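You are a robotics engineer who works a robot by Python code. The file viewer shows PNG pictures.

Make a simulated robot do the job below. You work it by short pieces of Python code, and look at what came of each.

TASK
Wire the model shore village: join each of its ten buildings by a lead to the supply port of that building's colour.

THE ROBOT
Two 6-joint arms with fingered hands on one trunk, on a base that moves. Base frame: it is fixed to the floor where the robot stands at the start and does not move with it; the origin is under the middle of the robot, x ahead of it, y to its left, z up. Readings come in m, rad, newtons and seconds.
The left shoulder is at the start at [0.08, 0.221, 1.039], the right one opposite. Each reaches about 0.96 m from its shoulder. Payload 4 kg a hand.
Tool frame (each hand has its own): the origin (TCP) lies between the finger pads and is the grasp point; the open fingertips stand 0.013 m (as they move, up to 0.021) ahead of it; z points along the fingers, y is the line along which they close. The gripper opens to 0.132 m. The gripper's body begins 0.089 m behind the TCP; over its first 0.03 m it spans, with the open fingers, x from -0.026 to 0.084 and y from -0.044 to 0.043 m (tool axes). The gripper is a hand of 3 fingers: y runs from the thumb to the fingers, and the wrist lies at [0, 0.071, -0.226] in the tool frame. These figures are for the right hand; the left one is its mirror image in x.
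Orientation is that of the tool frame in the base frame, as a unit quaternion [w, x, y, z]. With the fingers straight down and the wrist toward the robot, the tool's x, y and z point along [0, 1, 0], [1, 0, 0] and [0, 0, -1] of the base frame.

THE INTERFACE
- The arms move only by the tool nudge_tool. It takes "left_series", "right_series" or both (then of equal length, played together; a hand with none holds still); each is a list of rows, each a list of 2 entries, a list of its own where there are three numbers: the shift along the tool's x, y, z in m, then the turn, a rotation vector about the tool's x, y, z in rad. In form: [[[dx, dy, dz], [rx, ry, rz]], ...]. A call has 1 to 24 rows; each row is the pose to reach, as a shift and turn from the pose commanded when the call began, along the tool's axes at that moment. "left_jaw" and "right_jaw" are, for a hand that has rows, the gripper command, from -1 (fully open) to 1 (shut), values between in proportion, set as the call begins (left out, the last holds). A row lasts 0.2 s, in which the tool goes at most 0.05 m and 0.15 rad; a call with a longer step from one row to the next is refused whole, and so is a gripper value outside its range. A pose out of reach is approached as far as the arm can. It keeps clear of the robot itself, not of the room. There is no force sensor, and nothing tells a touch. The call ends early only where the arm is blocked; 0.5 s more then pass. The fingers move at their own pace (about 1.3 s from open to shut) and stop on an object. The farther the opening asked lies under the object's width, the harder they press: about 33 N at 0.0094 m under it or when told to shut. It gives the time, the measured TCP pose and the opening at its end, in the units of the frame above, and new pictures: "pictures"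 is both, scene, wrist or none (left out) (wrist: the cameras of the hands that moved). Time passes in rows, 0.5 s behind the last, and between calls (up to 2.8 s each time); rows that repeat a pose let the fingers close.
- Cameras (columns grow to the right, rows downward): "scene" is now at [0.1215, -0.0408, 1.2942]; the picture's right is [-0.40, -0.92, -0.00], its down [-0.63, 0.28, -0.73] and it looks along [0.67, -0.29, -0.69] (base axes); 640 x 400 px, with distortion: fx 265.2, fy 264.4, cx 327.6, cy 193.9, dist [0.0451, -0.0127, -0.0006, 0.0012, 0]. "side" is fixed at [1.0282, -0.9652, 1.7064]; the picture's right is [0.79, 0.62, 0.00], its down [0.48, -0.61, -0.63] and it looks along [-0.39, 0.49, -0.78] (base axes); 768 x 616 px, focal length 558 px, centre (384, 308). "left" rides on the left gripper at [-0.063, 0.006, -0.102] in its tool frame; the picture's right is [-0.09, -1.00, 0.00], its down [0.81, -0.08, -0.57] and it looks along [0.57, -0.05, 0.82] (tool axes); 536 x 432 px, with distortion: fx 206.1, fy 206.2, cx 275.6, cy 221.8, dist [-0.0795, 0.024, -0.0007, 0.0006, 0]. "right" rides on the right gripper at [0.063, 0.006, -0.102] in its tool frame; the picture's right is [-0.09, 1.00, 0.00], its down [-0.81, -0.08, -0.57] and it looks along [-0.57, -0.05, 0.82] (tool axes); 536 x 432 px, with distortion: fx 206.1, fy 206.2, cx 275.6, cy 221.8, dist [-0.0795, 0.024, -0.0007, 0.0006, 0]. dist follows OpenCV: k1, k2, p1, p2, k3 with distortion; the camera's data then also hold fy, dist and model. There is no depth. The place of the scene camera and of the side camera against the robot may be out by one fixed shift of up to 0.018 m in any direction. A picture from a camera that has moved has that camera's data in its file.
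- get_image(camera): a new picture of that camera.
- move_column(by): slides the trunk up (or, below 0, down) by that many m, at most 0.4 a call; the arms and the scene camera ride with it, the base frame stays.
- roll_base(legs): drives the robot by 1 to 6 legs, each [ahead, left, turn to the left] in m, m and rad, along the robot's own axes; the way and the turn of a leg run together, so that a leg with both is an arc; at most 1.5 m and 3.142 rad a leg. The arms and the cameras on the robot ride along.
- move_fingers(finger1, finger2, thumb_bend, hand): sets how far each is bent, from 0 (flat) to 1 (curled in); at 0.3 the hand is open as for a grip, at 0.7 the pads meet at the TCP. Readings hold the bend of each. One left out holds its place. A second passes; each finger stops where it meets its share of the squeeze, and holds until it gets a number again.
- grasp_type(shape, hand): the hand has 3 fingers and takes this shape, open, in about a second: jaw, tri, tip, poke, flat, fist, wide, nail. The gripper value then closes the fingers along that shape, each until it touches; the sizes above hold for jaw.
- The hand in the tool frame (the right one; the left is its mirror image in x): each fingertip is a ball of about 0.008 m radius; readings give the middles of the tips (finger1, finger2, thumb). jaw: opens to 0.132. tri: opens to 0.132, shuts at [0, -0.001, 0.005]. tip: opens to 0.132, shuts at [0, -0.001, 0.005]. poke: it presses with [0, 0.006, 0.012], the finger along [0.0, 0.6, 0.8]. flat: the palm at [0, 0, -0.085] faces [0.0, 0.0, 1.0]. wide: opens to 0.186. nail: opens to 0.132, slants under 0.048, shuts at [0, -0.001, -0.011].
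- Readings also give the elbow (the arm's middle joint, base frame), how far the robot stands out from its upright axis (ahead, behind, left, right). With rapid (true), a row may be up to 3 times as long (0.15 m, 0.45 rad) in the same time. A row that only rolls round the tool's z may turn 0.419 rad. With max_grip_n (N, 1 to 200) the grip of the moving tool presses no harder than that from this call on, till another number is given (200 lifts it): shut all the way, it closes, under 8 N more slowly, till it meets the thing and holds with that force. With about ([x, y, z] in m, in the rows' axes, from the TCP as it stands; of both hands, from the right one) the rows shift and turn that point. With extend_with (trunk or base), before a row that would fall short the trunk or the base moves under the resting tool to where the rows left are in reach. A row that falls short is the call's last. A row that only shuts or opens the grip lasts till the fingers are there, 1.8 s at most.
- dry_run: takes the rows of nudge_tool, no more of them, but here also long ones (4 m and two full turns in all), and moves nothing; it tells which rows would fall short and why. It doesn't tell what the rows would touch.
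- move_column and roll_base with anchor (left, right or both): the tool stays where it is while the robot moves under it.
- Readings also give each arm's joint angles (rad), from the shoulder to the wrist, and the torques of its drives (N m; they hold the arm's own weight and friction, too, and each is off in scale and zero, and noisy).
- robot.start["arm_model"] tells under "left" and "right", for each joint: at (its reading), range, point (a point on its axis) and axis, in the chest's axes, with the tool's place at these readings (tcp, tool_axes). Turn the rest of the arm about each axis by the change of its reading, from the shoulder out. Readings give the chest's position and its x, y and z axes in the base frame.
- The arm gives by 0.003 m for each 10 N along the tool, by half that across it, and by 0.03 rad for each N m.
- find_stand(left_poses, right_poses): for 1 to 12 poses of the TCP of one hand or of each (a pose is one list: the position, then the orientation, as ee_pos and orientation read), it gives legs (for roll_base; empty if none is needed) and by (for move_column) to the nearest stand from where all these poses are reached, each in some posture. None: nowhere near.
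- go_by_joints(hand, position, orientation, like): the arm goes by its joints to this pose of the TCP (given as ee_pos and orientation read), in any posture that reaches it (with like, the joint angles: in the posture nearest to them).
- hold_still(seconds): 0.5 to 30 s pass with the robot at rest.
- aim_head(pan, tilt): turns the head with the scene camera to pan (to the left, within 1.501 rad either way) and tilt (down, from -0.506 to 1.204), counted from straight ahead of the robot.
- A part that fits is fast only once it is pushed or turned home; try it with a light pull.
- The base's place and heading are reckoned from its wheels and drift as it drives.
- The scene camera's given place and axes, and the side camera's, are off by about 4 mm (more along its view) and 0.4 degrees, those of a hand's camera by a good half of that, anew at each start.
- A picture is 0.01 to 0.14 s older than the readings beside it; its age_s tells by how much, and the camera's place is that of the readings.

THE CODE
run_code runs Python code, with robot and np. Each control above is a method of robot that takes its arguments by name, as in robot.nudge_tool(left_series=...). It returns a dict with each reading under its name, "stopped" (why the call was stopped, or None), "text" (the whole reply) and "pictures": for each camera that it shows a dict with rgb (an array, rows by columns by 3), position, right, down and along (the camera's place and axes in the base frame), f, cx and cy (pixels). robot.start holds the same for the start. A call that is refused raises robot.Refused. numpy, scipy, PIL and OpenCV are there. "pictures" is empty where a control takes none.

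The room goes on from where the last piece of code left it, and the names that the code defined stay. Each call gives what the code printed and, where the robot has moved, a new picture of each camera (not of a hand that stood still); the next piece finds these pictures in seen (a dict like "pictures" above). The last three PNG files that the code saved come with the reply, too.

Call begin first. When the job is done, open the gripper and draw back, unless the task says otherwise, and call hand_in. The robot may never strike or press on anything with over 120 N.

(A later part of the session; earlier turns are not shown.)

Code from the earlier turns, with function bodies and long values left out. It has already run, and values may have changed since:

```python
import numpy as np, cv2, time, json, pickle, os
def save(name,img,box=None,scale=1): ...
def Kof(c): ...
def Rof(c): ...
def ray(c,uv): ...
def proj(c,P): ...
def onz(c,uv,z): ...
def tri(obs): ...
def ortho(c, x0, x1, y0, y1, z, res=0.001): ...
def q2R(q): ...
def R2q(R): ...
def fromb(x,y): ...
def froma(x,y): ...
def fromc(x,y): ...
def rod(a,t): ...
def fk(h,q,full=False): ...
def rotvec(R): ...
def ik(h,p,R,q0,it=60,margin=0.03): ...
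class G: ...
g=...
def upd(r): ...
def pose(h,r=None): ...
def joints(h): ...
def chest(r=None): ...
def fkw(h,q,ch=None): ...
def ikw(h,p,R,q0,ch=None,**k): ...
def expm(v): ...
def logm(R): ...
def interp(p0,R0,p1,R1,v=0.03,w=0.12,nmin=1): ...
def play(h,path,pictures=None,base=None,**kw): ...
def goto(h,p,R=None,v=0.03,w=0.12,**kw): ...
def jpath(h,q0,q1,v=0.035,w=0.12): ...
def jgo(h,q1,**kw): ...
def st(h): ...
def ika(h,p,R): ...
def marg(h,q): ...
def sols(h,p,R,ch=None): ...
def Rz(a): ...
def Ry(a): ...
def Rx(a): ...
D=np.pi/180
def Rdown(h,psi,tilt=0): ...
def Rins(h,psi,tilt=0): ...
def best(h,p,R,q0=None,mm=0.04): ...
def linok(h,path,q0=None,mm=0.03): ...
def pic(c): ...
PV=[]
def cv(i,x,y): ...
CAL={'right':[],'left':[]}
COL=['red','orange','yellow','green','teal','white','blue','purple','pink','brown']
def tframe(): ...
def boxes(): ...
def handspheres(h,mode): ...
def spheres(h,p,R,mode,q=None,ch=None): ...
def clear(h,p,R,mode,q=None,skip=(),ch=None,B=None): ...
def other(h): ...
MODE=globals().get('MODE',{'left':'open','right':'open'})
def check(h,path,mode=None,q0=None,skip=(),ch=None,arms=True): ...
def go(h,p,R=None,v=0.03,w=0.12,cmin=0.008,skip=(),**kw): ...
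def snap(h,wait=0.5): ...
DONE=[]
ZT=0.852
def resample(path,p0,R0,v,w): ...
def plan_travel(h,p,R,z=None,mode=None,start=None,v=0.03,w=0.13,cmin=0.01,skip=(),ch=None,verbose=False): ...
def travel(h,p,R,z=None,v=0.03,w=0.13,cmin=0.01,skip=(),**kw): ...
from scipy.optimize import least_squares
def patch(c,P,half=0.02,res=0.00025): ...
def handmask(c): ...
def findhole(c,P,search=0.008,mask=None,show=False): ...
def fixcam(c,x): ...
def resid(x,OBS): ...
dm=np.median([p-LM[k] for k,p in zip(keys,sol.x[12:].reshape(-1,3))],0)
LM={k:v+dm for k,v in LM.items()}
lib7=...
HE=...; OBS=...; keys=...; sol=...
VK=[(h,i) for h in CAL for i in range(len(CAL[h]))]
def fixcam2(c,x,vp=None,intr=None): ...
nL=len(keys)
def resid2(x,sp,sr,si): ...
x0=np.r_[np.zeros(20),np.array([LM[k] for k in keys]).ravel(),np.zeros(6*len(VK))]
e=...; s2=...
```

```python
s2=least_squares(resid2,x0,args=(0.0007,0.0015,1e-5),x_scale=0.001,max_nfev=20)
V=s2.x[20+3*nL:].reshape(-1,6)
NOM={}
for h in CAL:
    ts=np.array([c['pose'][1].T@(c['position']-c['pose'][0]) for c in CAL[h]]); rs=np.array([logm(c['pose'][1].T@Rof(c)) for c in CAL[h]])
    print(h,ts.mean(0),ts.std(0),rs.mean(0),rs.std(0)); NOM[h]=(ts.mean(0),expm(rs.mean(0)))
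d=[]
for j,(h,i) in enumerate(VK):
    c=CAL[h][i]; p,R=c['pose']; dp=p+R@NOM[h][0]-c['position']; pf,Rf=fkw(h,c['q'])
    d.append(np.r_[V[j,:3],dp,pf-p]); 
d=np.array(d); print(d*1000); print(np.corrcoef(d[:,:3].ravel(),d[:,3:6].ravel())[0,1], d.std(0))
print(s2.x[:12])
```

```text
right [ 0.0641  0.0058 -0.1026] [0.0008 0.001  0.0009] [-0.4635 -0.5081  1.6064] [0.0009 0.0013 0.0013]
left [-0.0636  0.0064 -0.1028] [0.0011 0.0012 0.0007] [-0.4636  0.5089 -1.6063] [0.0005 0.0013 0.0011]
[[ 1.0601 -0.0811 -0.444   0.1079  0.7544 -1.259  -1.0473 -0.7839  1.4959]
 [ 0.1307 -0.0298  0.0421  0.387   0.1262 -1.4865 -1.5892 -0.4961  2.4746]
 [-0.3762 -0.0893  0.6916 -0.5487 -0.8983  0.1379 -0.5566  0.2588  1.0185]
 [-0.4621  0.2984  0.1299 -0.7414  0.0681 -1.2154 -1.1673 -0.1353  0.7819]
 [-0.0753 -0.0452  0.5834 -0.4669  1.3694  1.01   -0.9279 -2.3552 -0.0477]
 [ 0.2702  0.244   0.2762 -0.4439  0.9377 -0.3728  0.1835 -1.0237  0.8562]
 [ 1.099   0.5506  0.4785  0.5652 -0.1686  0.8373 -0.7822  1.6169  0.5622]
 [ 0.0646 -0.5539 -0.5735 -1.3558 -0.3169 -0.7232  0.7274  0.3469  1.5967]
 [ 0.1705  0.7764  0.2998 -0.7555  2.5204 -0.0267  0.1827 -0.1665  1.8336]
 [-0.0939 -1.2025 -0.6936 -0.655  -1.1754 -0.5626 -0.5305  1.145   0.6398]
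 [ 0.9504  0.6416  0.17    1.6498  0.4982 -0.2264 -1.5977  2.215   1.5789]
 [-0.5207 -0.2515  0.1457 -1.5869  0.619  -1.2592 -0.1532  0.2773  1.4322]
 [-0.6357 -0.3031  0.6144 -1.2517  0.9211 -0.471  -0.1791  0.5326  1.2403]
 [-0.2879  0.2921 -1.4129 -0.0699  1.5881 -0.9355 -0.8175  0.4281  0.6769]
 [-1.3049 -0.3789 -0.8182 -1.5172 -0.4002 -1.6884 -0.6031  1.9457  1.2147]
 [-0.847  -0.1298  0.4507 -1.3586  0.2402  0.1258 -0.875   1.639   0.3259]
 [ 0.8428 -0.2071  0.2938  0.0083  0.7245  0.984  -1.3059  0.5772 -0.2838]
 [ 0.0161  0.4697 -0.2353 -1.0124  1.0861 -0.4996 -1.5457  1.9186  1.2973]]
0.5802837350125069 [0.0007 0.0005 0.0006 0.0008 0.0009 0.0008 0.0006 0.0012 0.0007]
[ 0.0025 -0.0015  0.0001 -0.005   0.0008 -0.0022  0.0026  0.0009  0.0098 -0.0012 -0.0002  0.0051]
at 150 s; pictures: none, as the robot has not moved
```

```python
HE={'right':s2.x[:6].copy(),'left':s2.x[6:12].copy()}
Lf=dict(zip(keys,s2.x[20:20+3*nL].reshape(-1,3)))
ii=[i for i,c in enumerate(COL) if 'H'+c in Lf]; A_=np.c_[np.ones(len(ii)),ii]; Y_=np.array([Lf['H'+COL[i]] for i in ii]); co=np.linalg.lstsq(A_,Y_,rcond=None)[0]
print((A_@co-Y_)*1000, np.linalg.norm(co[1]))
for i,c in enumerate(COL): LM['H'+c]=co[0]+i*co[1]; LM['H'+c][2]=Y_[:,2].mean(); LM['S'+c]=Lf['S'+c].copy()
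print(LM)
lib8 = r'''
def snap(h,wait=0.5):
    if wait: upd(robot.hold_still(seconds=wait))
    c=pic(h); p,R=pose(h); t,Rn=NOM[h]
    Rc=Rof(c); R2=R@Rn; Rm=expm(0.5*logm(R2@Rc.T))@Rc
    c['position']=0.5*(c['position']+p+R@t); c['right'],c['down'],c['along']=Rm.T
    Rt=Rm@Rn.T; c['pose']=(c['position']-Rt@t,Rt)
    c=fixcam(c,HE[h]); c['q']=joints(h); c['hand']=h; c['tips']=np.array(g.r[h+'_fingertips']); return c
def toolcam(c):
    """the same picture with its camera given in the tool frame"""
    p,R=c['pose']; d=dict(c); d['position']=R.T@(c['position']-p)
    for k in ('right','down','along'): d[k]=R.T@c[k]
    return d
def pinchframe(h,th):
    sg=np.array([1 if h=='right' else -1,1,1.])
    w=np.array([0,0,1.]); v=np.array([0.9,-0.436,0])*sg; v/=np.linalg.norm(v)
    a=-v*np.cos(th)+w*np.sin(th); d=w*np.cos(th)+v*np.sin(th)
    return np.array([0.006,-0.0005,0.0043])*sg,np.c_[a,np.cross(d,a),d]
def Fgrasp(psi):
    a=np.array([np.cos(psi),np.sin(psi),0]); d=np.array([0,0,-1.]); return np.c_[a,np.cross(d,a),d]
def Finsert(psi):
    d=np.array([np.cos(psi),np.sin(psi),0]); a=np.array([0,0,-1.]); return np.c_[a,np.cross(d,a),d]
def toolpose(h,th,Pw,Fw):
    pt,Fp=pinchframe(h,th); R=Fw@Fp.T; return np.array(Pw)-R@pt,R
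def savestate():
    pickle.dump(dict(HE=HE,NOM=NOM,LM=LM,ZT=ZT,DONE=DONE,MODE=MODE),open('/workdir/state.pkl','wb'))
'''
open('/workdir/lib8.py','w').write(lib8); exec(lib8)
ZT=0.851; savestate()
print('psi                  ',' '.join('%5d'%a for a in range(-180,180,20)))
for h in ('right','left'):
  y0=-0.22 if h=='right' else 0.22
  for cz in (1.35,1.55):
    for rr in (0.35,0.5,0.65):
        ch=(np.array([0,0,cz]),np.eye(3)); s=''
        for psi in range(-180,180,20):
            so=sols(h,*toolpose(h,35*D,[0.078+rr,y0,0.86],Fgrasp(psi*D)),ch)
            s+=' %5.2f'%(max([m for m,q in so]) if so else -9)
        print('%5s grasp'%h,cz,'%.2f'%rr,s)
  for cz in (1.35,1.55):
    for rr in (0.5,0.65):
        ch=(np.array([0,0,cz]),np.eye(3)); s=''
        for psi in range(-180,180,20):
            so=sols(h,*toolpose(h,35*D,[0.078+rr,y0,0.90],Finsert(psi*D)),ch)
            s+=' %5.2f'%(max([m for m,q in so]) if so else -9)
        print('%5s insrt'%h,cz,'%.2f'%rr,s)
```

```text
[[ 0.0531  0.6653  0.0116]
 [ 0.0363  0.2135 -0.0008]
 [ 0.0289 -0.192  -0.0091]
 [-0.0542 -0.5931 -0.03  ]
 [-0.2566 -0.5762 -0.0253]
 [ 0.1536 -0.039   0.0592]
 [ 0.0282  0.019   0.0187]
 [-0.0307  0.0933 -0.0106]
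 [ 0.0414  0.4091 -0.0137]] 0.10497097387522134
{'Hred': array([0.8846, 0.0939, 0.8855]), 'Horange': array([ 0.874 , -0.0105,  0.8855]), 'Hyellow': array([ 0.8633, -0.115 ,  0.8855]), 'Hgreen': array([ 0.8527, -0.2194,  0.8855]), 'Hteal': array([ 0.8421, -0.3238,  0.8855]), 'Hwhite': array([ 0.8314, -0.4283,  0.8855]), 'Hblue': array([ 0.8208, -0.5327,  0.8855]), 'Hpurple': array([ 0.8102, -0.6371,  0.8855]), 'Hpink': array([ 0.7995, -0.7416,  0.8855]), 'Hbrown': array([ 0.7889, -0.846 ,  0.8855]), 'Steal': array([ 0.6477, -0.2599,  0.891 ]), 'Sred': array([ 0.6428, -0.3078,  0.891 ]), 'Spurple': array([ 0.6379, -0.3556,  0.891 ]), 'Sbrown': array([ 0.6329, -0.4035,  0.891 ]), 'Syellow': array([ 0.628 , -0.4512,  0.8911]), 'Sblue': array([ 0.5879, -0.2538,  0.8911]), 'Sorange': array([ 0.5829, -0.3016,  0.891 ]), 'Swhite': array([ 0.578 , -0.3494,  0.8911]), 'Spink': array([ 0.5731, -0.3972,  0.8912]), 'Sgreen': array([ 0.5683, -0.4451,  0.8911])}
psi                    -180  -160  -140  -120  -100   -80   -60   -40   -20     0    20    40    60    80   100   120   140   160
right grasp 1.35 0.35  -0.12 -0.26 -0.40 -0.51 -0.57 -0.56 -0.46 -0.29 -0.06  0.21  0.27  0.27  0.31  0.39  0.21  0.33  0.19  0.04
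right grasp 1.35 0.50   0.10 -0.02 -0.15 -0.27 -0.36 -0.38 -0.31 -0.17  0.03  0.26  0.48  0.65  0.70  0.48  0.17  0.30  0.36  0.23
right grasp 1.35 0.65  -9.00 -9.00 -9.00 -9.00 -9.00 -9.00  0.17  0.09  0.23  0.42  0.62  0.79  0.89  0.49  0.18  0.36 -9.00 -9.00
right grasp 1.55 0.35   0.38  0.27  0.17  0.09  0.03  0.02  0.08  0.20  0.40  0.67  0.81  0.81  0.77  0.16  0.32  0.39  0.53  0.51
right grasp 1.55 0.50  -9.00 -9.00 -9.00 -9.00 -9.00 -9.00  0.31  0.35  0.51  0.73  0.99  1.20  0.90  0.28  0.32  0.45 -9.00 -9.00
right grasp 1.55 0.65  -9.00 -9.00 -9.00 -9.00 -9.00 -9.00 -9.00 -9.00 -9.00 -9.00  0.33  0.35 -9.00 -9.00 -9.00 -9.00 -9.00 -9.00
right insrt 1.35 0.50  -9.00 -9.00 -9.00  0.21  0.46  0.75  0.79  0.44  0.55  0.59  0.59  0.20 -0.12 -0.38 -0.45 -9.00 -9.00 -9.00
right insrt 1.35 0.65  -9.00 -9.00 -9.00 -9.00 -9.00  0.83  0.90  0.35  0.97  1.01  0.73  0.35 -9.00 -9.00 -9.00 -9.00 -9.00 -9.00
right insrt 1.55 0.50  -9.00 -9.00 -9.00 -9.00 -9.00  0.55  0.98  1.09  0.59  1.05  0.71  0.36 -9.00 -9.00 -9.00 -9.00 -9.00 -9.00
right insrt 1.55 0.65  -9.00 -9.00 -9.00 -9.00 -9.00 -9.00 -9.00  0.43  0.40  0.58 -9.00 -9.00 -9.00 -9.00 -9.00 -9.00 -9.00 -9.00
 left grasp 1.35 0.35  -0.11  0.04  0.19  0.33  0.21  0.39  0.31  0.27  0.27  0.21 -0.07 -0.30 -0.47 -0.57 -0.58 -0.51 -0.40 -0.26
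 left grasp 1.35 0.50   0.10  0.23  0.37  0.30  0.17  0.49  0.70  0.65  0.48  0.26  0.03 -0.17 -0.32 -0.38 -0.36 -0.27 -0.15 -0.02
 left grasp 1.35 0.65  -9.00 -9.00 -9.00  0.36  0.18  0.49  0.89  0.79  0.62  0.42  0.22  0.09  0.17 -9.00 -9.00 -9.00 -9.00 -9.00
 left grasp 1.55 0.35   0.38  0.51  0.52  0.39  0.32  0.17  0.79  0.80  0.81  0.67  0.40  0.20  0.07  0.02  0.03  0.08  0.17  0.27
 left grasp 1.55 0.50  -9.00 -9.00 -9.00  0.45  0.32  0.29  0.91  1.20  0.98  0.73  0.50  0.35  0.31 -9.00 -9.00 -9.00 -9.00 -9.00
 left grasp 1.55 0.65  -9.00 -9.00 -9.00 -9.00 -9.00 -9.00 -9.00  0.37  0.35 -9.00 -9.00 -9.00 -9.00 -9.00 -9.00 -9.00 -9.00 -9.00
 left insrt 1.35 0.50  -9.00 -9.00 -9.00 -9.00 -0.46 -0.38 -0.12  0.20  0.60  0.58  0.55  0.45  0.79  0.75  0.45  0.21 -9.00 -9.00
 left insrt 1.35 0.65  -9.00 -9.00 -9.00 -9.00 -9.00 -9.00 -9.00  0.35  0.73  1.01  0.97  0.36  0.90  0.83 -9.00 -9.00 -9.00 -9.00
 left insrt 1.55 0.50  -9.00 -9.00 -9.00 -9.00 -9.00 -9.00 -9.00  0.36  0.71  1.04  0.58  1.09  0.98  0.55 -9.00 -9.00 -9.00 -9.00
 left insrt 1.55 0.65  -9.00 -9.00 -9.00 -9.00 -9.00 -9.00 -9.00 -9.00 -9.00  0.59  0.40  0.44 -9.00 -9.00 -9.00 -9.00 -9.00 -9.00
at 150 s; pictures: none, as the robot has not moved
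```

```python
h='left'
travel(h,[0.60,0.03,0.96],Rins(h,5*D,50*D)); LV=[snap(h)]
travel(h,[0.68,0.03,0.95],Rins(h,5*D,50*D)); LV.append(snap(h))
travel(h,[0.50,0.15,1.20],Rins(h,-20*D,25*D)); st(h)
h='right'
travel(h,[0.56,-0.71,0.93],Rins(h,-10*D,55*D)); RV=[snap(h)]
travel(h,[0.63,-0.71,0.92],Rins(h,-10*D,55*D)); RV.append(snap(h))
save('v1.png',np.hstack([ortho(RV[0],0.36,0.70,-0.85,-0.53,ZT+0.003,0.0004),ortho(RV[1],0.36,0.70,-0.85,-0.53,ZT+0.003,0.0004)]))
save('v2.png',np.hstack([ortho(LV[0],0.52,0.86,-0.13,0.17,ZT+0.003,0.0005),ortho(LV[1],0.52,0.86,-0.13,0.17,ZT+0.003,0.0005)]))
```

```text
Traceback (most recent call last):
  File "code26", line 5, in <module>
    travel(h,[0.50,0.15,1.20],Rins(h,-20*D,25*D)); st(h)
    ~~~~~~^^^^^^^^^^^^^^^^^^^^^^^^^^^^^^^^^^^^^^^
RuntimeError: no travel: [(-0.24, (0.1028, 'table', 5), 0.359), (-0.24, (0.1092, 'table', 5), 0.359), (-0.24, (0.1071, 'table', 5), 0.359), (-0.24, (0.1067, 'table', 5), 0.359), (-0.24, (0.1079, 'table', 5), 0.359)]
at 154 s; pictures: scene, left, side
```

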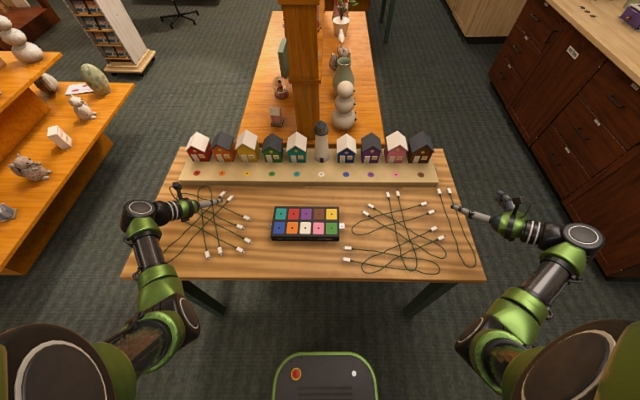

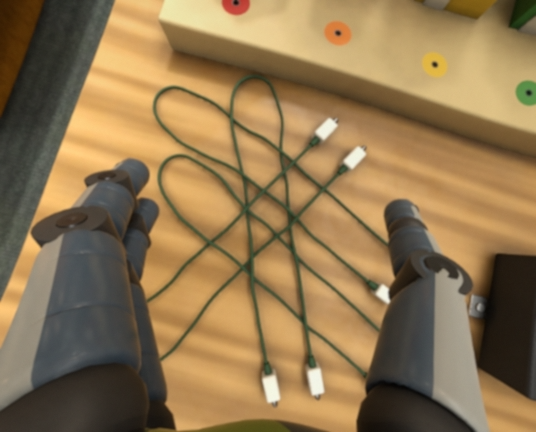

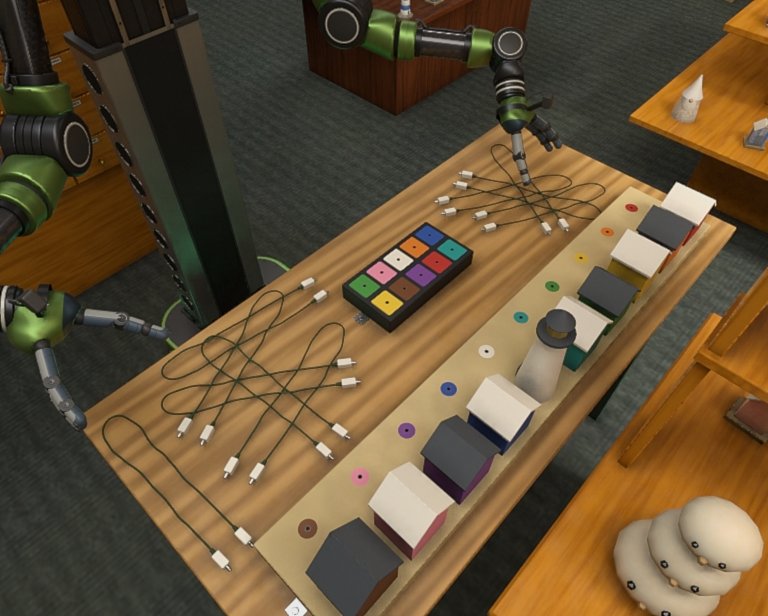

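```python
QPARK=np.array([0.6,0.15,0,1.95,1.0,-0.9,0.7])
def park(h,**kw):
    p,R=fkw(h,QPARK); return travel(h,p,R,**kw)
print(fkw('left',QPARK)[0])
park('left'); st('left')
h='right'
travel(h,[0.56,-0.71,0.93],Rins(h,-20*D,55*D)); RV=[snap(h)]
travel(h,[0.63,-0.71,0.92],Rins(h,-20*D,55*D)); RV.append(snap(h))
save('v1.png',np.hstack([ortho(RV[0],0.36,0.70,-0.85,-0.53,ZT+0.003,0.0004),ortho(RV[1],0.36,0.70,-0.85,-0.53,ZT+0.003,0.0004)]))
save('v2.png',np.hstack([ortho(LV[0],0.52,0.86,-0.13,0.17,ZT+0.003,0.0005),ortho(LV[1],0.52,0.86,-0.13,0.17,ZT+0.003,0.0005)]))
```

```text
[0.6853 0.092  1.289 ]
left [0.6861 0.0936 1.2869] z [ 0.8821  0.471  -0.0031] x [-0.0381  0.0648 -0.9972] q [ 0.606  0.15   0.     1.944  1.011 -0.897  0.691] w 0.1318 t 157.2
at 161 s; pictures: scene, right, left, side, v1.png, v2.png
```

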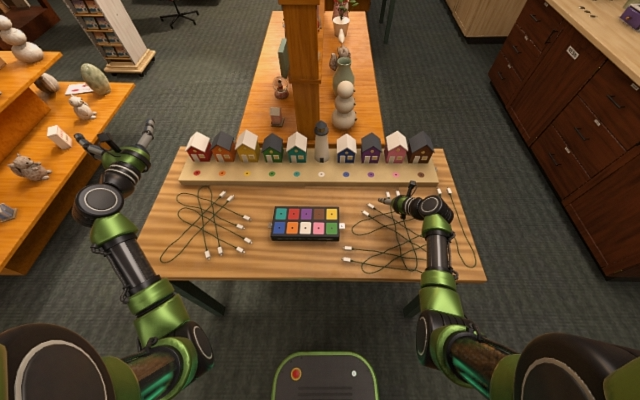

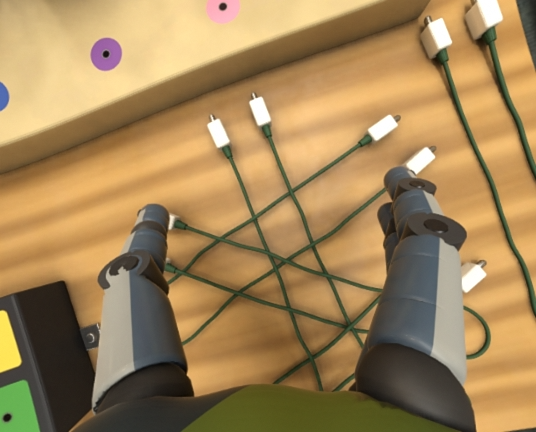

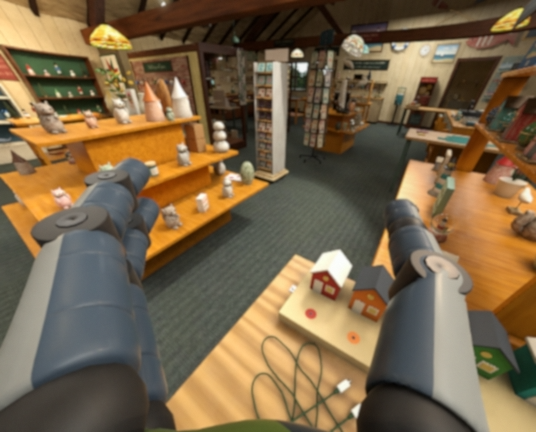

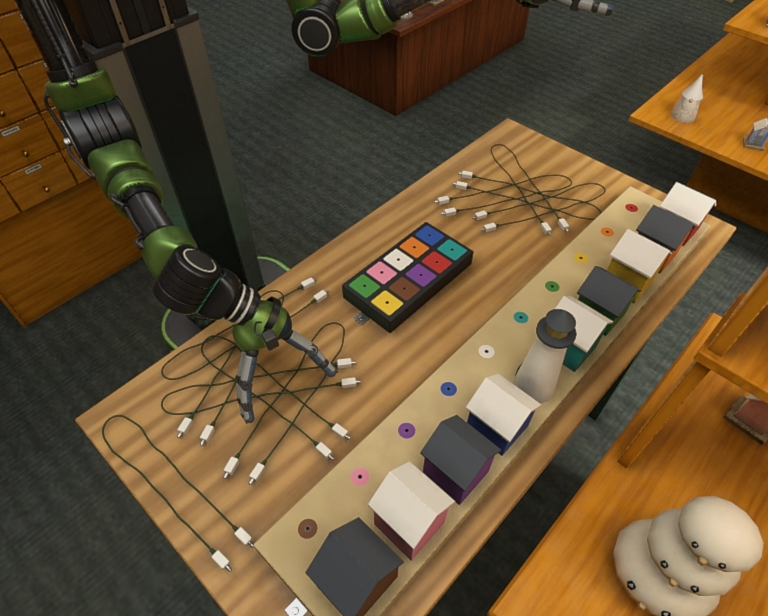

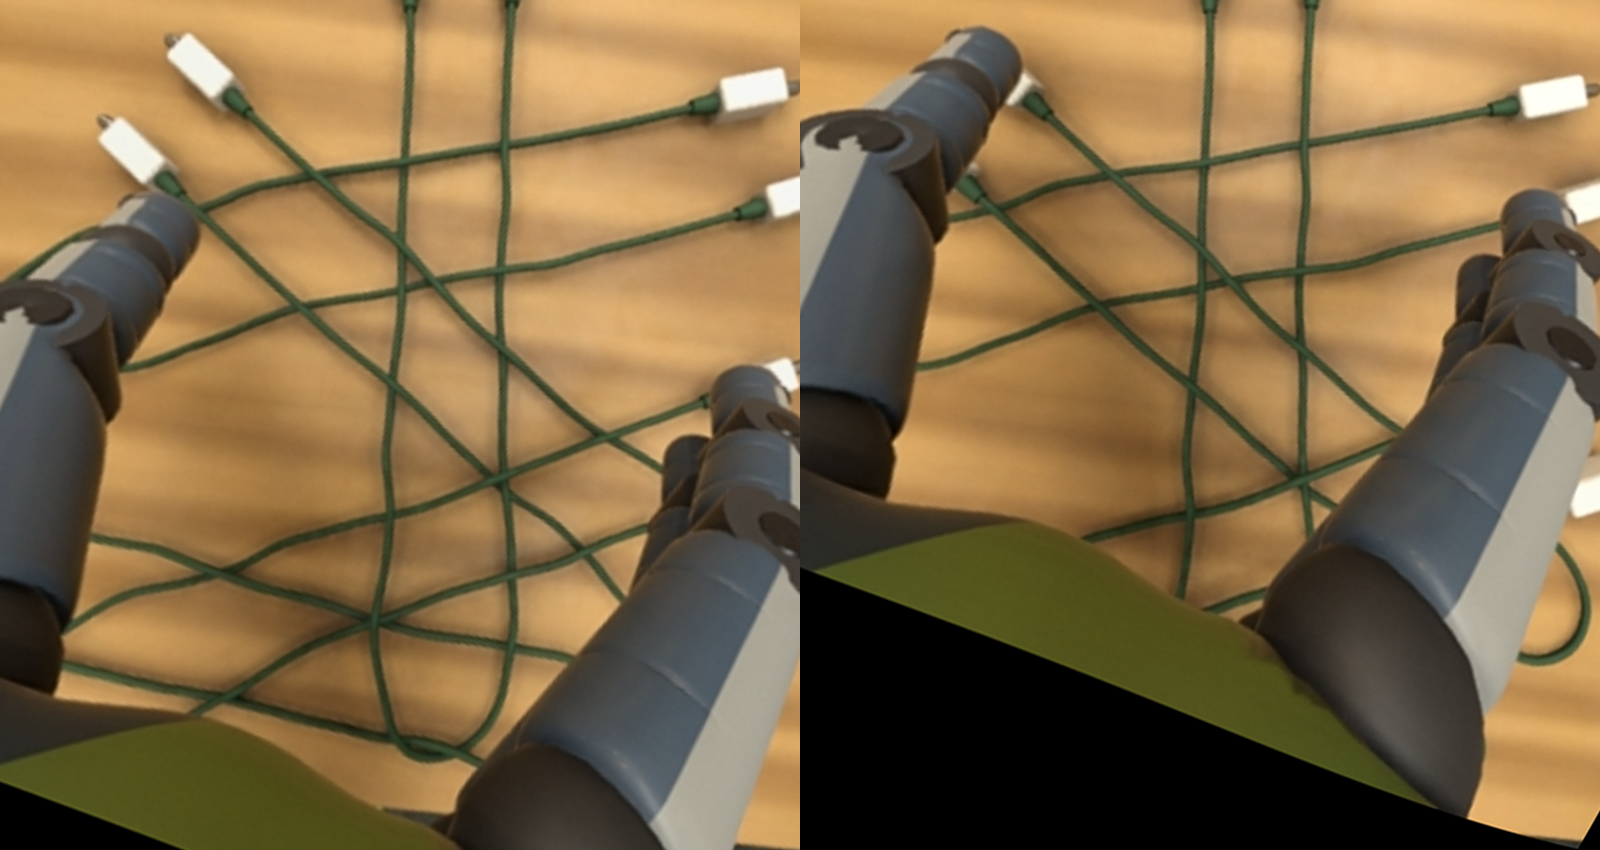

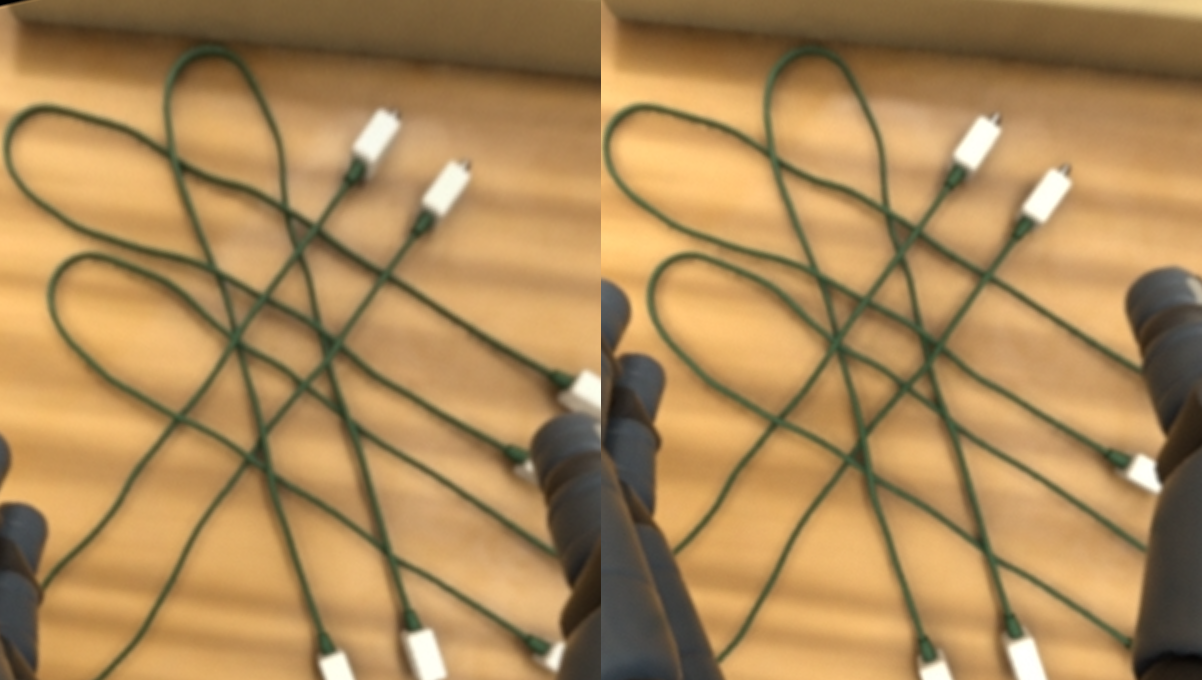

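```python
lib9 = r'''
PL=0.012; PW=0.006; PIN=0.0095
def plugedges(C,F,cam):
    """sample points (local), tangents, kind for visible edges. local axes: a (to pin), b, d"""
    cl=F.T@(cam-C); hs=np.array([PL,PW,PW]); P=[];T=[];K=[];N=[]
    for ax in range(3):
        o=[i for i in range(3) if i!=ax]
        for s1 in (-1,1):
            for s2 in (-1,1):
                v1=s1*cl[o[0]]>hs[o[0]]; v2=s2*cl[o[1]]>hs[o[1]]
                if not(v1 or v2): continue
                for t in np.linspace(-0.8,0.8,12 if ax==0 else 6):
                    p=np.zeros(3); p[ax]=t*hs[ax]; p[o[0]]=s1*hs[o[0]]; p[o[1]]=s2*hs[o[1]]
                    # hidden by the sleeve or the pin?
                    dv=cl-p; dv/=np.linalg.norm(dv); S_=p+np.outer(np.linspace(0,0.03,31),dv); rr=np.hypot(S_[:,1],S_[:,2])
                    if np.any((S_[:,0]<-PL)&(S_[:,0]>-0.05)&(rr<0.0042)) or np.any((S_[:,0]>PL)&(S_[:,0]<PL+PIN)&(rr<0.003)): continue
                    tt=np.zeros(3); tt[ax]=1; P.append(p); T.append(tt); K.append(0 if v1 and v2 else 1)
    return np.array(P),np.array(T),np.array(K)
def sample(img,uv):
    uv=uv.astype(np.float32); return cv2.remap(img,uv[...,0],uv[...,1],cv2.INTER_CUBIC,borderMode=cv2.BORDER_REPLICATE)
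def occl(c,W):
    """points hidden by own fingers"""
    if 'tips' not in c: return np.zeros(len(W),bool)
    p,R=c['pose']; tips=c['tips']; sg=1 if c['hand']=='right' else -1; S_=[]
    for j,t in enumerate(tips):
        if t[2]<-0.02: continue
        s=np.sign(t[1]) if abs(t[1])>0.002 else (1 if j<2 else -1)
        dirn=np.array([0,s*0.78,-0.62]) if abs(t[1])<0.04 else np.array([0,0,-1.])
        for k in np.linspace(0,0.03,9): S_.append(t+dirn*k)
    S_=np.array(S_)@R.T+p; o=c['position']; d=W-o; L=np.linalg.norm(d,axis=1); d/=L[:,None]
    t=(S_-o)@d.T; dist=np.sqrt(np.maximum(((S_-o)**2).sum(1)[:,None]-t*t,0))
    return ((dist<0.0095)&(t<L[None]+0.012)).any(0)
def edgeobs(c,C,F,rng=3.0,inner=True):
    P,T,K=plugedges(C,F,c['position']); W=P@F.T+C
    ok=~occl(c,W)
    if not inner: ok&=K==1
    P,T,K,W=P[ok],T[ok],K[ok],W[ok]
    uv=proj(c,W); t=proj(c,W+0.001*T@F.T)-uv; t/=np.linalg.norm(t,axis=1)[:,None]; n=np.c_[-t[:,1],t[:,0]]
    n*=np.sign(((uv-proj(c,C))*n).sum(1))[:,None]
    if 'f32' not in c: c['f32']=c['rgb'].astype(np.float32)
    s=np.arange(-rng-1,rng+1.01,0.25)
    pr=sum(sample(c['f32'],uv[:,None]+n[:,None]*s[None,:,None]+t[:,None]*k) for k in (-1,0,1))/3
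    gr=(pr[:,4:]-pr[:,:-4]); s=s[2:-2]
    mag=np.linalg.norm(gr,axis=2)
    pol=-(gr[...,2]+0.3*gr[...,1])
    mag=np.where((K[:,None]==1)&(pol<0),mag*0.4,mag)
    wgt=mag*np.exp(-0.5*(s/(rng*0.9))**2)[None]; j=wgt[:,2:-2].argmax(1)+2; ii=np.arange(len(j))
    for it in range(3):
        j=np.clip(np.where(mag[ii,j+1]>mag[ii,j],j+1,np.where(mag[ii,j-1]>mag[ii,j],j-1,j)),2,len(s)-3)
    a,b,cc=mag[ii,j-2],mag[ii,j],mag[ii,j+2]; den=a-2*b+cc
    off=np.where(den<-1e-3,0.5*(a-cc)/np.minimum(den,-1e-3),0)*0.5; off=np.clip(off,-0.5,0.5)
    w=np.clip((b-8)/30,0,1)*np.where(K==1,1,0.6)
    return dict(P=P,n=n,uv=uv+n*(s[j]+off)[:,None],w=w,K=K)
def fitplug(cams,C,F,sig,rngs=(4,3,2,1.5),C0=None,F0=None):
    """sig: prior sigmas for shift (a,b,d) and turn (a,b,d) about the start pose"""
    C0=C.copy() if C0 is None else C0; F0=F.copy() if F0 is None else F0; sig=np.array(sig)
    x=np.r_[F0.T@(C-C0),logm(F0.T@F),np.zeros(len(cams))]
    for rng in rngs:
        C=C0+F0@x[:3]; F=F0@expm(x[3:6]); ob=[edgeobs(c,C,F,rng) for c in cams]
        def f(x):
            C=C0+F0@x[:3]; F=F0@expm(x[3:6]); out=[]
            for k,(c,o) in enumerate(zip(cams,ob)):
                e=((proj(c,o['P']@F.T+C)-o['uv'])*o['n']).sum(1)+x[6+k]*o['K']
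                e=e/0.4; e=np.sign(e)*np.sqrt(2*np.log1p(e*e/2)); out.append(e*o['w'])
            return np.r_[np.concatenate(out),x[:6]/sig,x[6:]/0.15]
        s=least_squares(f,x,x_scale=np.r_[[0.001]*3,[0.05]*3,[1]*len(cams)]); x=s.x
    C=C0+F0@x[:3]; F=F0@expm(x[3:6]); nn=sum(len(o['w']) for o in ob)
    cov=np.linalg.inv(s.jac.T@s.jac)
    return C,F,dict(rms=float(np.sqrt((s.fun[:nn]**2).sum()/max(1e-6,sum((o['w']**2).sum() for o in ob)))),n=nn,x=x,sd=np.sqrt(np.diag(cov))[:6],ob=ob)
def overlay(c,C,F,half=40,scale=6,pts=(),ctr=None,ob=None):
    u,v=np.round(proj(c,C if ctr is None else ctr)).astype(int); pad=200
    im=cv2.copyMakeBorder(c['rgb'],pad,pad,pad,pad,cv2.BORDER_CONSTANT)[v-half+pad:v+half+pad,u-half+pad:u+half+pad]
    im=np.ascontiguousarray(cv2.resize(im,None,fx=scale,fy=scale,interpolation=cv2.INTER_CUBIC))
    tp=lambda uv:tuple(np.round((np.array(uv)-[u-half,v-half]+0.5)*scale-0.5).astype(int).tolist())
    if F is not None:
        P,T,K=plugedges(C,F,c['position'])
        for q in proj(c,P@F.T+C): cv2.circle(im,tp(q),1,(255,0,0),-1)
        cv2.circle(im,tp(proj(c,C+F[:,0]*(PL+PIN-0.002))),3,(255,0,255),1); cv2.circle(im,tp(proj(c,C-F[:,0]*0.022)),3,(255,0,255),1)
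    if ob is not None:
        for q,w in zip(ob['uv'],ob['w']):
            if w>0.2: cv2.circle(im,tp(q),1,(0,0,255),-1)
    for p in pts: cv2.drawMarker(im,tp(proj(c,p)),(0,255,255),cv2.MARKER_CROSS,9,1)
    return im
def findplug(c,xy,psi,search=0.014,dpsi=25):
    res=0.0005; P=np.array([xy[0],xy[1],ZT+0.012]); im,W,uv=patch(c,P,search+0.03,res); f=im.astype(np.float32)
    wh=f[...,2]-0.5*np.abs(f[...,0]-f[...,2]); n=im.shape[0]//2; k=36; yy,xx=np.mgrid[-k:k+1,-k:k+1]; X=-yy*res; Y=-xx*res; s=int(search/res); bst=(-1e9,)
    for a in psi+np.arange(-dpsi,dpsi+1,2.5)*D:
        l=X*np.cos(a)+Y*np.sin(a); t=-X*np.sin(a)+Y*np.cos(a); dd=np.maximum(np.abs(l)-PL,np.abs(t)-PW)
        ins=(dd<0).astype(np.float32); out=((dd>0)&(dd<0.003)).astype(np.float32)
        sc_=cv2.filter2D(wh,-1,ins/ins.sum()-0.8*out/out.sum())[n-s:n+s+1,n-s:n+s+1]; i,j=np.unravel_index(sc_.argmax(),sc_.shape)
        if sc_[i,j]>bst[0]: bst=(sc_[i,j],a,W[i+n-s,j+n-s])
    C=bst[2].copy(); C[2]=ZT+PW
    C,F,info=fitplug([c],C,Fgrasp(bst[1]),[0.003,0.003,0.0002,0.01,0.01,0.2],rngs=(2.5,2,1.5))
    info['score']=float(bst[0])
    return C,float(np.arctan2(F[1,0],F[0,0])),F,info
def fingers(h,f1=None,f2=None,tb=None,wait=0):
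    a={k:v for k,v in (('finger1',f1),('finger2',f2),('thumb_bend',tb)) if v is not None}
    r=upd(robot.move_fingers(hand=h,**a))
    if wait: r=upd(robot.hold_still(seconds=wait))
    return r
def tips(h): return np.array(g.r[h+'_fingertips'])
def mkpinch(h):
    fingers(h,0.55,1.0,0.4,wait=2.0); fingers(h,0.63,None,0.64,wait=1.0); MODE[h]='pinch'; print(tips(h),g.r[h+'_bend'])
'''
open('/workdir/lib9.py','w').write(lib9); exec(lib9)
h='right'
go(h,pose(h)[0]+[0,0,0.17]); upd(robot.move_column(by=-0.12)); mkpinch(h)
TH=35*D
p,R=toolpose(h,TH,[0.70,-0.955,ZT+0.05],Fgrasp(0))
travel(h,p,R); c=snap(h); st(h)
C,psi,F,info=findplug(c,(0.712,-0.955),0,0.018); print(C,psi/D,info['rms'],info['n'],info['sd'],info['score'])
save('v1.png',overlay(c,C,F,50,7,ob=info['ob'][0]))
```

```text
[[ 0.0119  0.0203  0.0057]
 [-0.0117 -0.0174 -0.0129]
 [-0.0001 -0.0209  0.0042]] [0.63, 0.84, 0.63]
right [ 0.7041 -0.9574  0.9082] z [ 0.5714 -0.0009 -0.8207] x [-0.7373  0.4386 -0.5139] q [ 0.422  0.705  0.     0.899 -0.466 -1.119 -1.326] w 0.0261 t 177.5
[ 0.7135 -0.9495  0.857 ] -3.213369314118386 1.1405887221618718 67 [0.0003 0.0001 0.0002 0.0092 0.0079 0.0099] 155.9969482421875
at 178 s; pictures: scene, right, left, side, v1.png
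```

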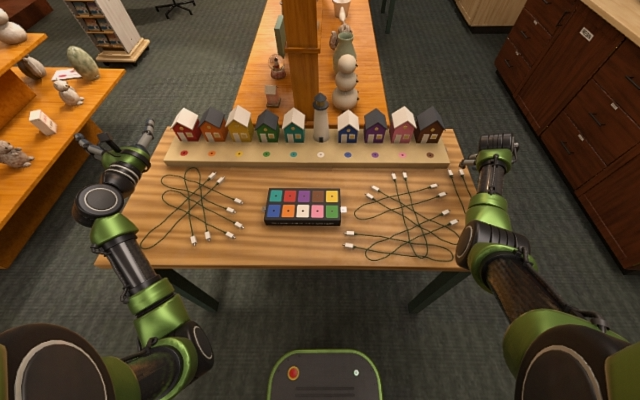

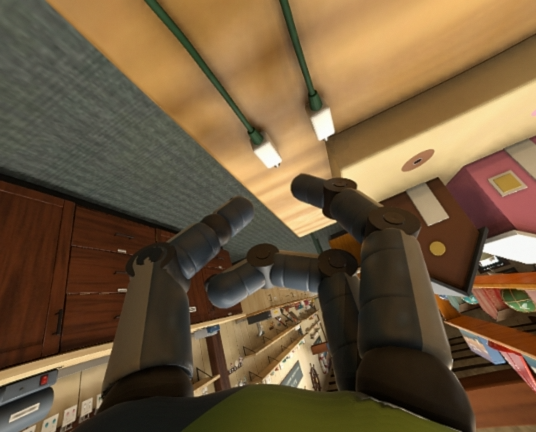

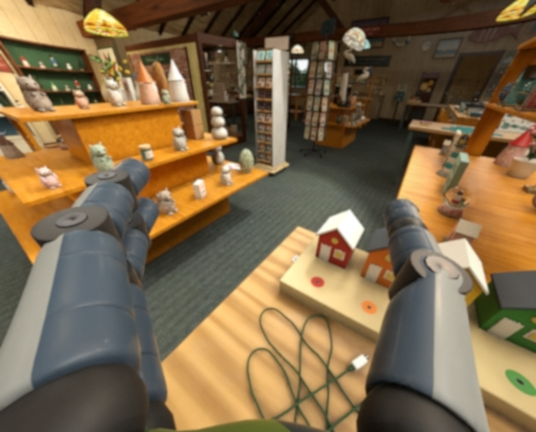

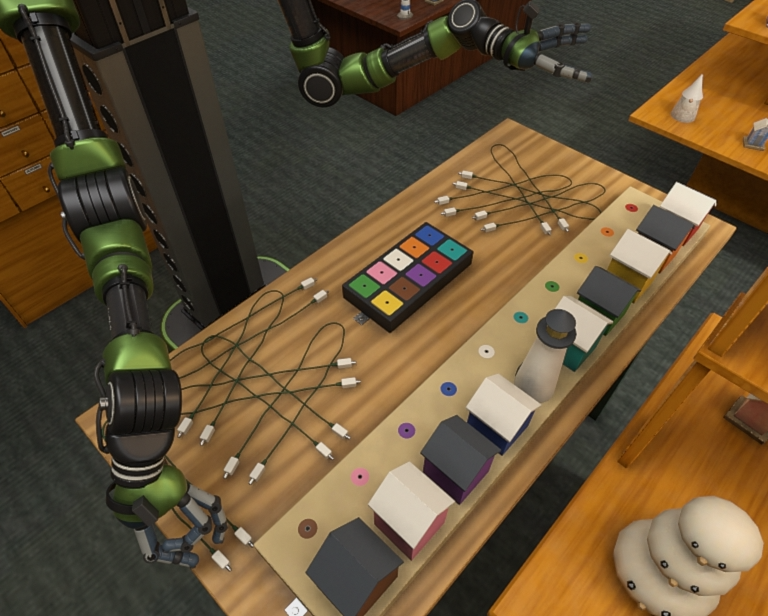

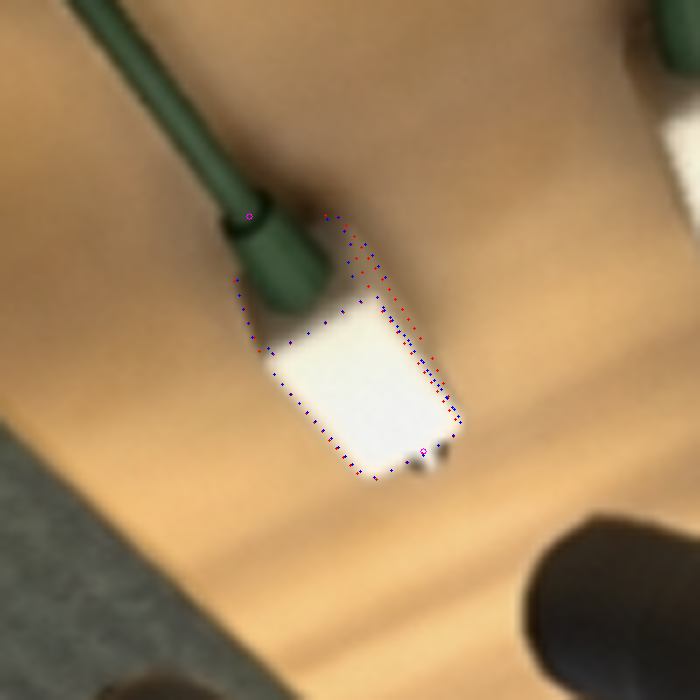

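```python
lib9=lib9.replace("""    w=np.clip((b-8)/30,0,1)*np.where(K==1,1,0.6)
    return dict(P=P,n=n,uv=uv+n*(s[j]+off)[:,None],w=w,K=K)""","""    w=np.clip((b-8)/30,0,1)*np.where(K==1,1,0.6); hit=uv+n*(s[j]+off)[:,None]
    for i in range(len(P)):
        ax=T[i].argmax(); same=(T[:,ax]==1)&(np.abs(P[:,ax]-P[i,ax])<1e-6); same[i]=False
        for k in np.where(same)[0]:
            if abs((hit[i]-uv[k])@n[k])<abs((hit[i]-uv[i])@n[i]): w[i]=0
    return dict(P=P,n=n,uv=hit,w=w,K=K)""")
open('/workdir/lib9.py','w').write(lib9); exec(lib9)
C,psi,F,info=findplug(c,(0.712,-0.955),0,0.018); print(C,psi/D,info['rms'])
SG=0.003
def gpose(h,C,psi,z,th=None): 
    F=Fgrasp(psi); P=C-SG*F[:,0]; P[2]=ZT+z; return toolpose(h,th or TH,P,F)
go(h,*gpose(h,C,psi,0.028),max_grip_n=200); fingers(h,0.64,None,0.655); c=snap(h); print(tips(h),g.r[h+'_bend'])
C,psi,F,info=findplug(c,C,psi,0.005,8); print(C,psi/D,info['rms'],info['sd'])
p,R=gpose(h,C,psi,0.0088); print(check(h,[(p,R)],skip=('table',)),clear(h,p,R,'pinch'))
im1=overlay(c,C,F,50,6,ob=info['ob'][0])
go(h,p,R,v=0.006,skip=('table',)); c=snap(h); st(h)
C2,psi2,F2,info=findplug(c,C,psi,0.004,5); print(C2,psi2/D,info['rms'],info['sd'])
pp,RR=c['pose']; print('tips rel plug',(c['tips']@RR.T+pp-C2)@F2*1000)
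save('v1.png',np.hstack([im1,overlay(c,C2,F2,50,6,ob=info['ob'][0])]))
```

```text
[ 0.7134 -0.9493  0.857 ] -3.128477826435489 0.840508152722376
[[ 0.0117  0.0181  0.0053]
 [-0.0119 -0.0215 -0.0438]
 [ 0.     -0.0182  0.0044]] [0.64, 1.0, 0.65]
[ 0.7128 -0.9487  0.857 ] -4.37416296084812 0.7955452584164656 [0.0003 0.0001 0.0002 0.0085 0.0073 0.0108]
{'m': 0.607, 'c': (0.0224, 'base', 3), 'a': 0.356, 'q': array([ 0.3914,  0.7755,  0.    ,  0.6421, -0.564 , -1.0068, -1.1156])} (0.00026686619803673733, 'table', 14)
right [ 0.7129 -0.9515  0.8701] z [ 0.571  -0.0437 -0.8198] x [-0.7021  0.4915 -0.5153] q [ 0.393  0.775  0.     0.653 -0.56  -1.014 -1.122] w 0.0224 t 182.5
[ 0.7117 -0.9478  0.857 ] -2.817539881413471 0.779515804901986 [0.0004 0.0002 0.0002 0.0088 0.0071 0.0146]
tips rel plug [[  3.0371 -17.1454  -6.7678]
 [-23.202   28.3046 -48.9784]
 [ -3.2963  19.9541  -5.0494]]
at 183 s; pictures: scene, right, side, v1.png
```

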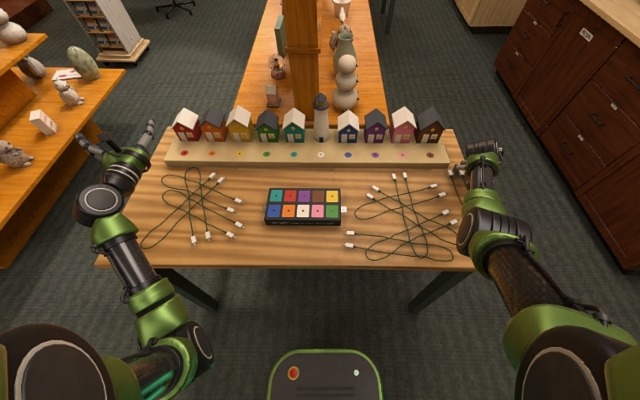

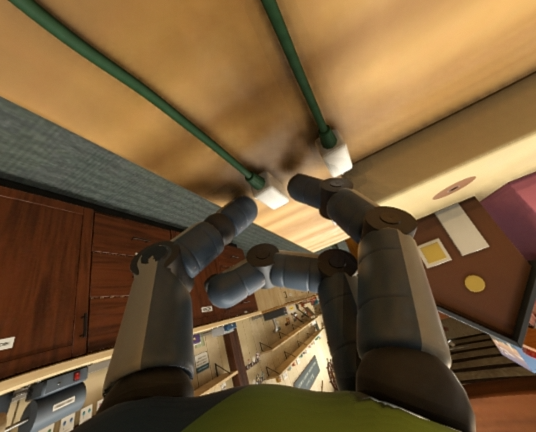

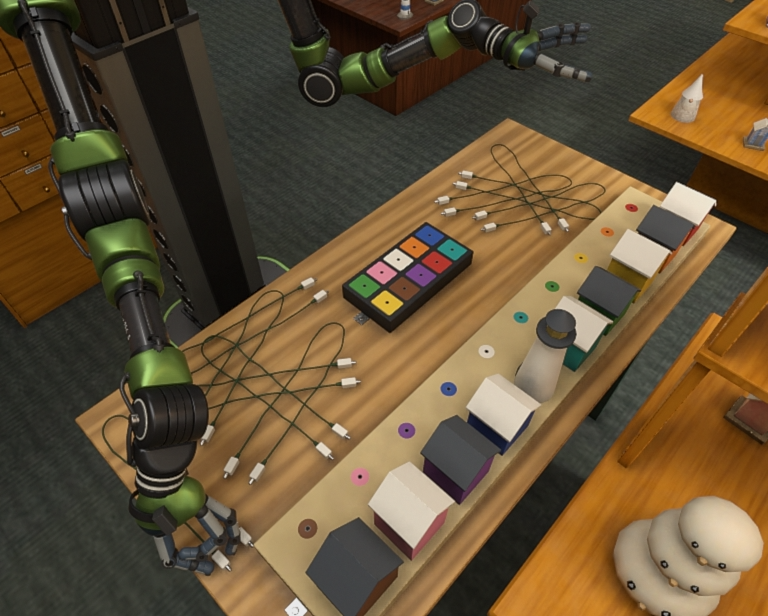

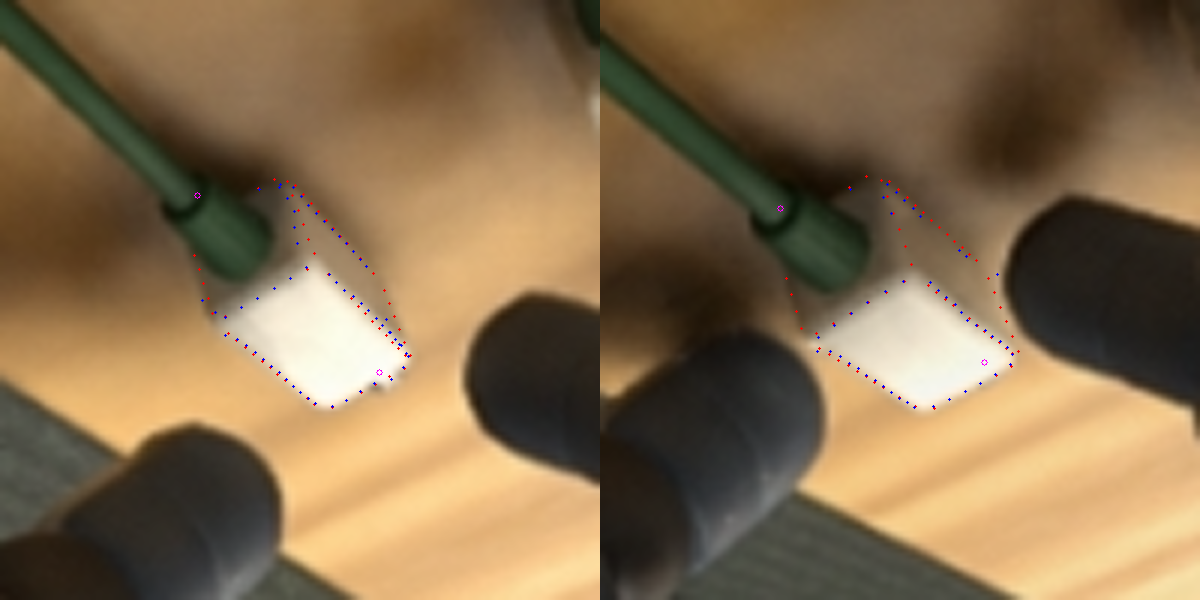

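```python
def rel(h,dp,dr=(0,0,0),n=1,**kw):
    p0,R0=pose(h); rows=[[(R0.T@np.array(dp)*k/n).tolist(),(R0.T@np.array(dr)*k/n).tolist()] for k in range(1,n+1)]
    return upd(robot.nudge_tool(**{h+'_series':rows},**kw))
print('aim',p)
def rep():
    global c,C2,F2
    c=snap(h); C2,psi2,F2,info=findplug(c,C,psi,0.004,5); pp,RR=c['pose']
    print(pose(h)[0],fkw(h,joints(h))[0],pp,'plug px',proj(c,C2).round(1),'tips',((c['tips']@RR.T+pp-C2)@F2*1000)[[0,2]].round(1).tolist(),g.r[h+'_joint torques'])
rep()
for i in range(3):
    rel(h,[0,0,-0.001]); rep()
```

```text
aim [ 0.7118 -0.9508  0.8665]
[ 0.7126 -0.9515  0.8691] [ 0.7121 -0.9515  0.8724] [ 0.7129 -0.9521  0.8688] plug px [269.1 191.6] tips [[3.8, -17.6, -6.1], [-2.7, 19.4, -4.4]] [1.87, 27.59, 1.35, 5.34, -0.11, -0.24, 0.02]
[ 0.7104 -0.9522  0.8711] [ 0.7109 -0.9524  0.873 ] [ 0.711  -0.9522  0.8711] plug px [270.8 190.5] tips [[0.7, -17.6, -8.2], [-6.0, 19.6, -6.1]] [0.68, 25.4, 0.62, 3.77, 0.01, -0.03, 0.18]
[ 0.7105 -0.9527  0.8709] [ 0.711  -0.9528  0.8725] [ 0.7112 -0.9527  0.8708] plug px [271.6 190.3] tips [[0.5, -17.0, -8.0], [-5.4, 20.3, -5.9]] [0.54, 25.84, 0.87, 3.96, 0.25, 0.07, 0.13]
[ 0.7115 -0.9538  0.8702] [ 0.7111 -0.9526  0.8715] [ 0.7119 -0.9543  0.8703] plug px [272.1 190.2] tips [[1.3, -16.5, -7.3], [-3.6, 19.1, -5.1]] [-0.71, 21.96, 0.6, 2.07, 0.39, 0.05, -0.01]
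at 186 s; pictures: scene, side
```

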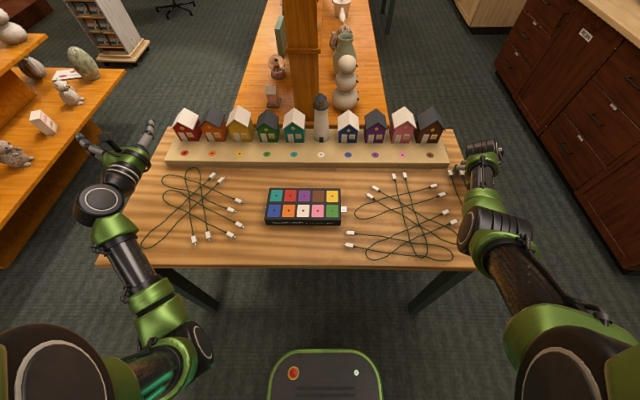

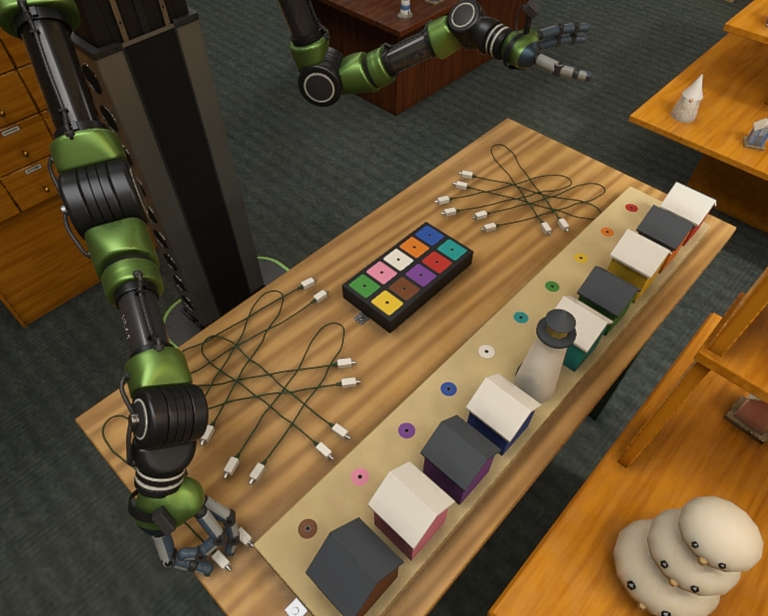

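```python
for i in range(5):
    rel(h,[0,0,0.002]); rep()
PV2=[fixcam(cc,HE['right']) for cc in PV]
Cx,Fx,info=fitplug(PV2,np.array([0.4985,-0.5005,0.858]),Fgrasp(82*D),[0.004]*3+[0.02,0.02,0.2],rngs=(5,4,3,2,1.5)); print(Cx,info['rms'],info['x'])
for xy,ps in (((0.713,-0.695),0),((0.716,-0.737),0),((0.655,-0.83),-75),((0.665,-0.615),45)):
    Cx,px,Fx,info=findplug(RV[0],xy,ps*D,0.016); Cy,Fy,info=fitplug(RV,Cx,Fx,[0.004]*3+[0.02,0.02,0.2]); print(Cx,px/D,Cy,info['rms'])
```

```text
[ 0.712  -0.954   0.8702] [ 0.7117 -0.9529  0.8722] [ 0.7124 -0.9545  0.8704] plug px [271.9 189.6] tips [[1.8, -16.3, -7.5], [-2.9, 19.4, -5.1]] [1.43, 24.61, -0.1, 4.09, 0.18, 0.1, 0.12]
[ 0.712  -0.9533  0.8708] [ 0.7118 -0.9523  0.8732] [ 0.7129 -0.9537  0.8708] plug px [270.8 189.4] tips [[2.0, -16.9, -8.0], [-3.7, 20.1, -5.2]] [1.25, 25.67, 0.21, 4.85, -0.11, -0.07, 0.1]
[ 0.7142 -0.9527  0.8708] [ 0.7122 -0.9517  0.8741] [ 0.7143 -0.9527  0.8714] plug px [269.9 188.7] tips [[2.0, -17.2, -8.7], [-3.6, 20.8, -4.3]] [2.33, 27.26, 0.22, 4.85, -0.29, 0.03, 0.14]
[ 0.7122 -0.954   0.8703] [ 0.7118 -0.9521  0.8737] [ 0.7125 -0.9542  0.8717] plug px [271.5 187.3] tips [[2.1, -15.9, -9.0], [-4.1, 23.8, -4.5]] [0.81, 29.02, 0.59, 5.94, -0.32, -0.07, 0.03]
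[ 0.7109 -0.9524  0.8748] [ 0.7109 -0.9521  0.8765] [ 0.7117 -0.953   0.8746] plug px [270.1 184.6] tips [[1.1, -16.5, -11.8], [-2.8, 23.9, -4.9]] [1.77, 28.86, 0.66, 5.4, -0.05, 0.08, 0.16]
[ 0.4977 -0.4983  0.8574] 1.1375432271036188 [ 0.002  -0.0011  0.0006 -0.0121 -0.0216  0.0281 -0.083   0.2962  0.2445 -0.1073]
[ 0.7161 -0.6939  0.857 ] 1.458906208481698 [ 0.7163 -0.6938  0.8568] 0.5671122542036825
[ 0.7177 -0.7359  0.857 ] -3.144824876437411 [ 0.7181 -0.7359  0.8565] 0.5026735876382635
[ 0.6596 -0.8264  0.857 ] -78.46203403293951 [ 0.6603 -0.8269  0.8557] 0.8052518218662835
[ 0.6684 -0.6147  0.857 ] 46.431135958480176 [ 0.6685 -0.6147  0.8569] 0.6522700572464112
at 192 s; pictures: scene, right, side
```

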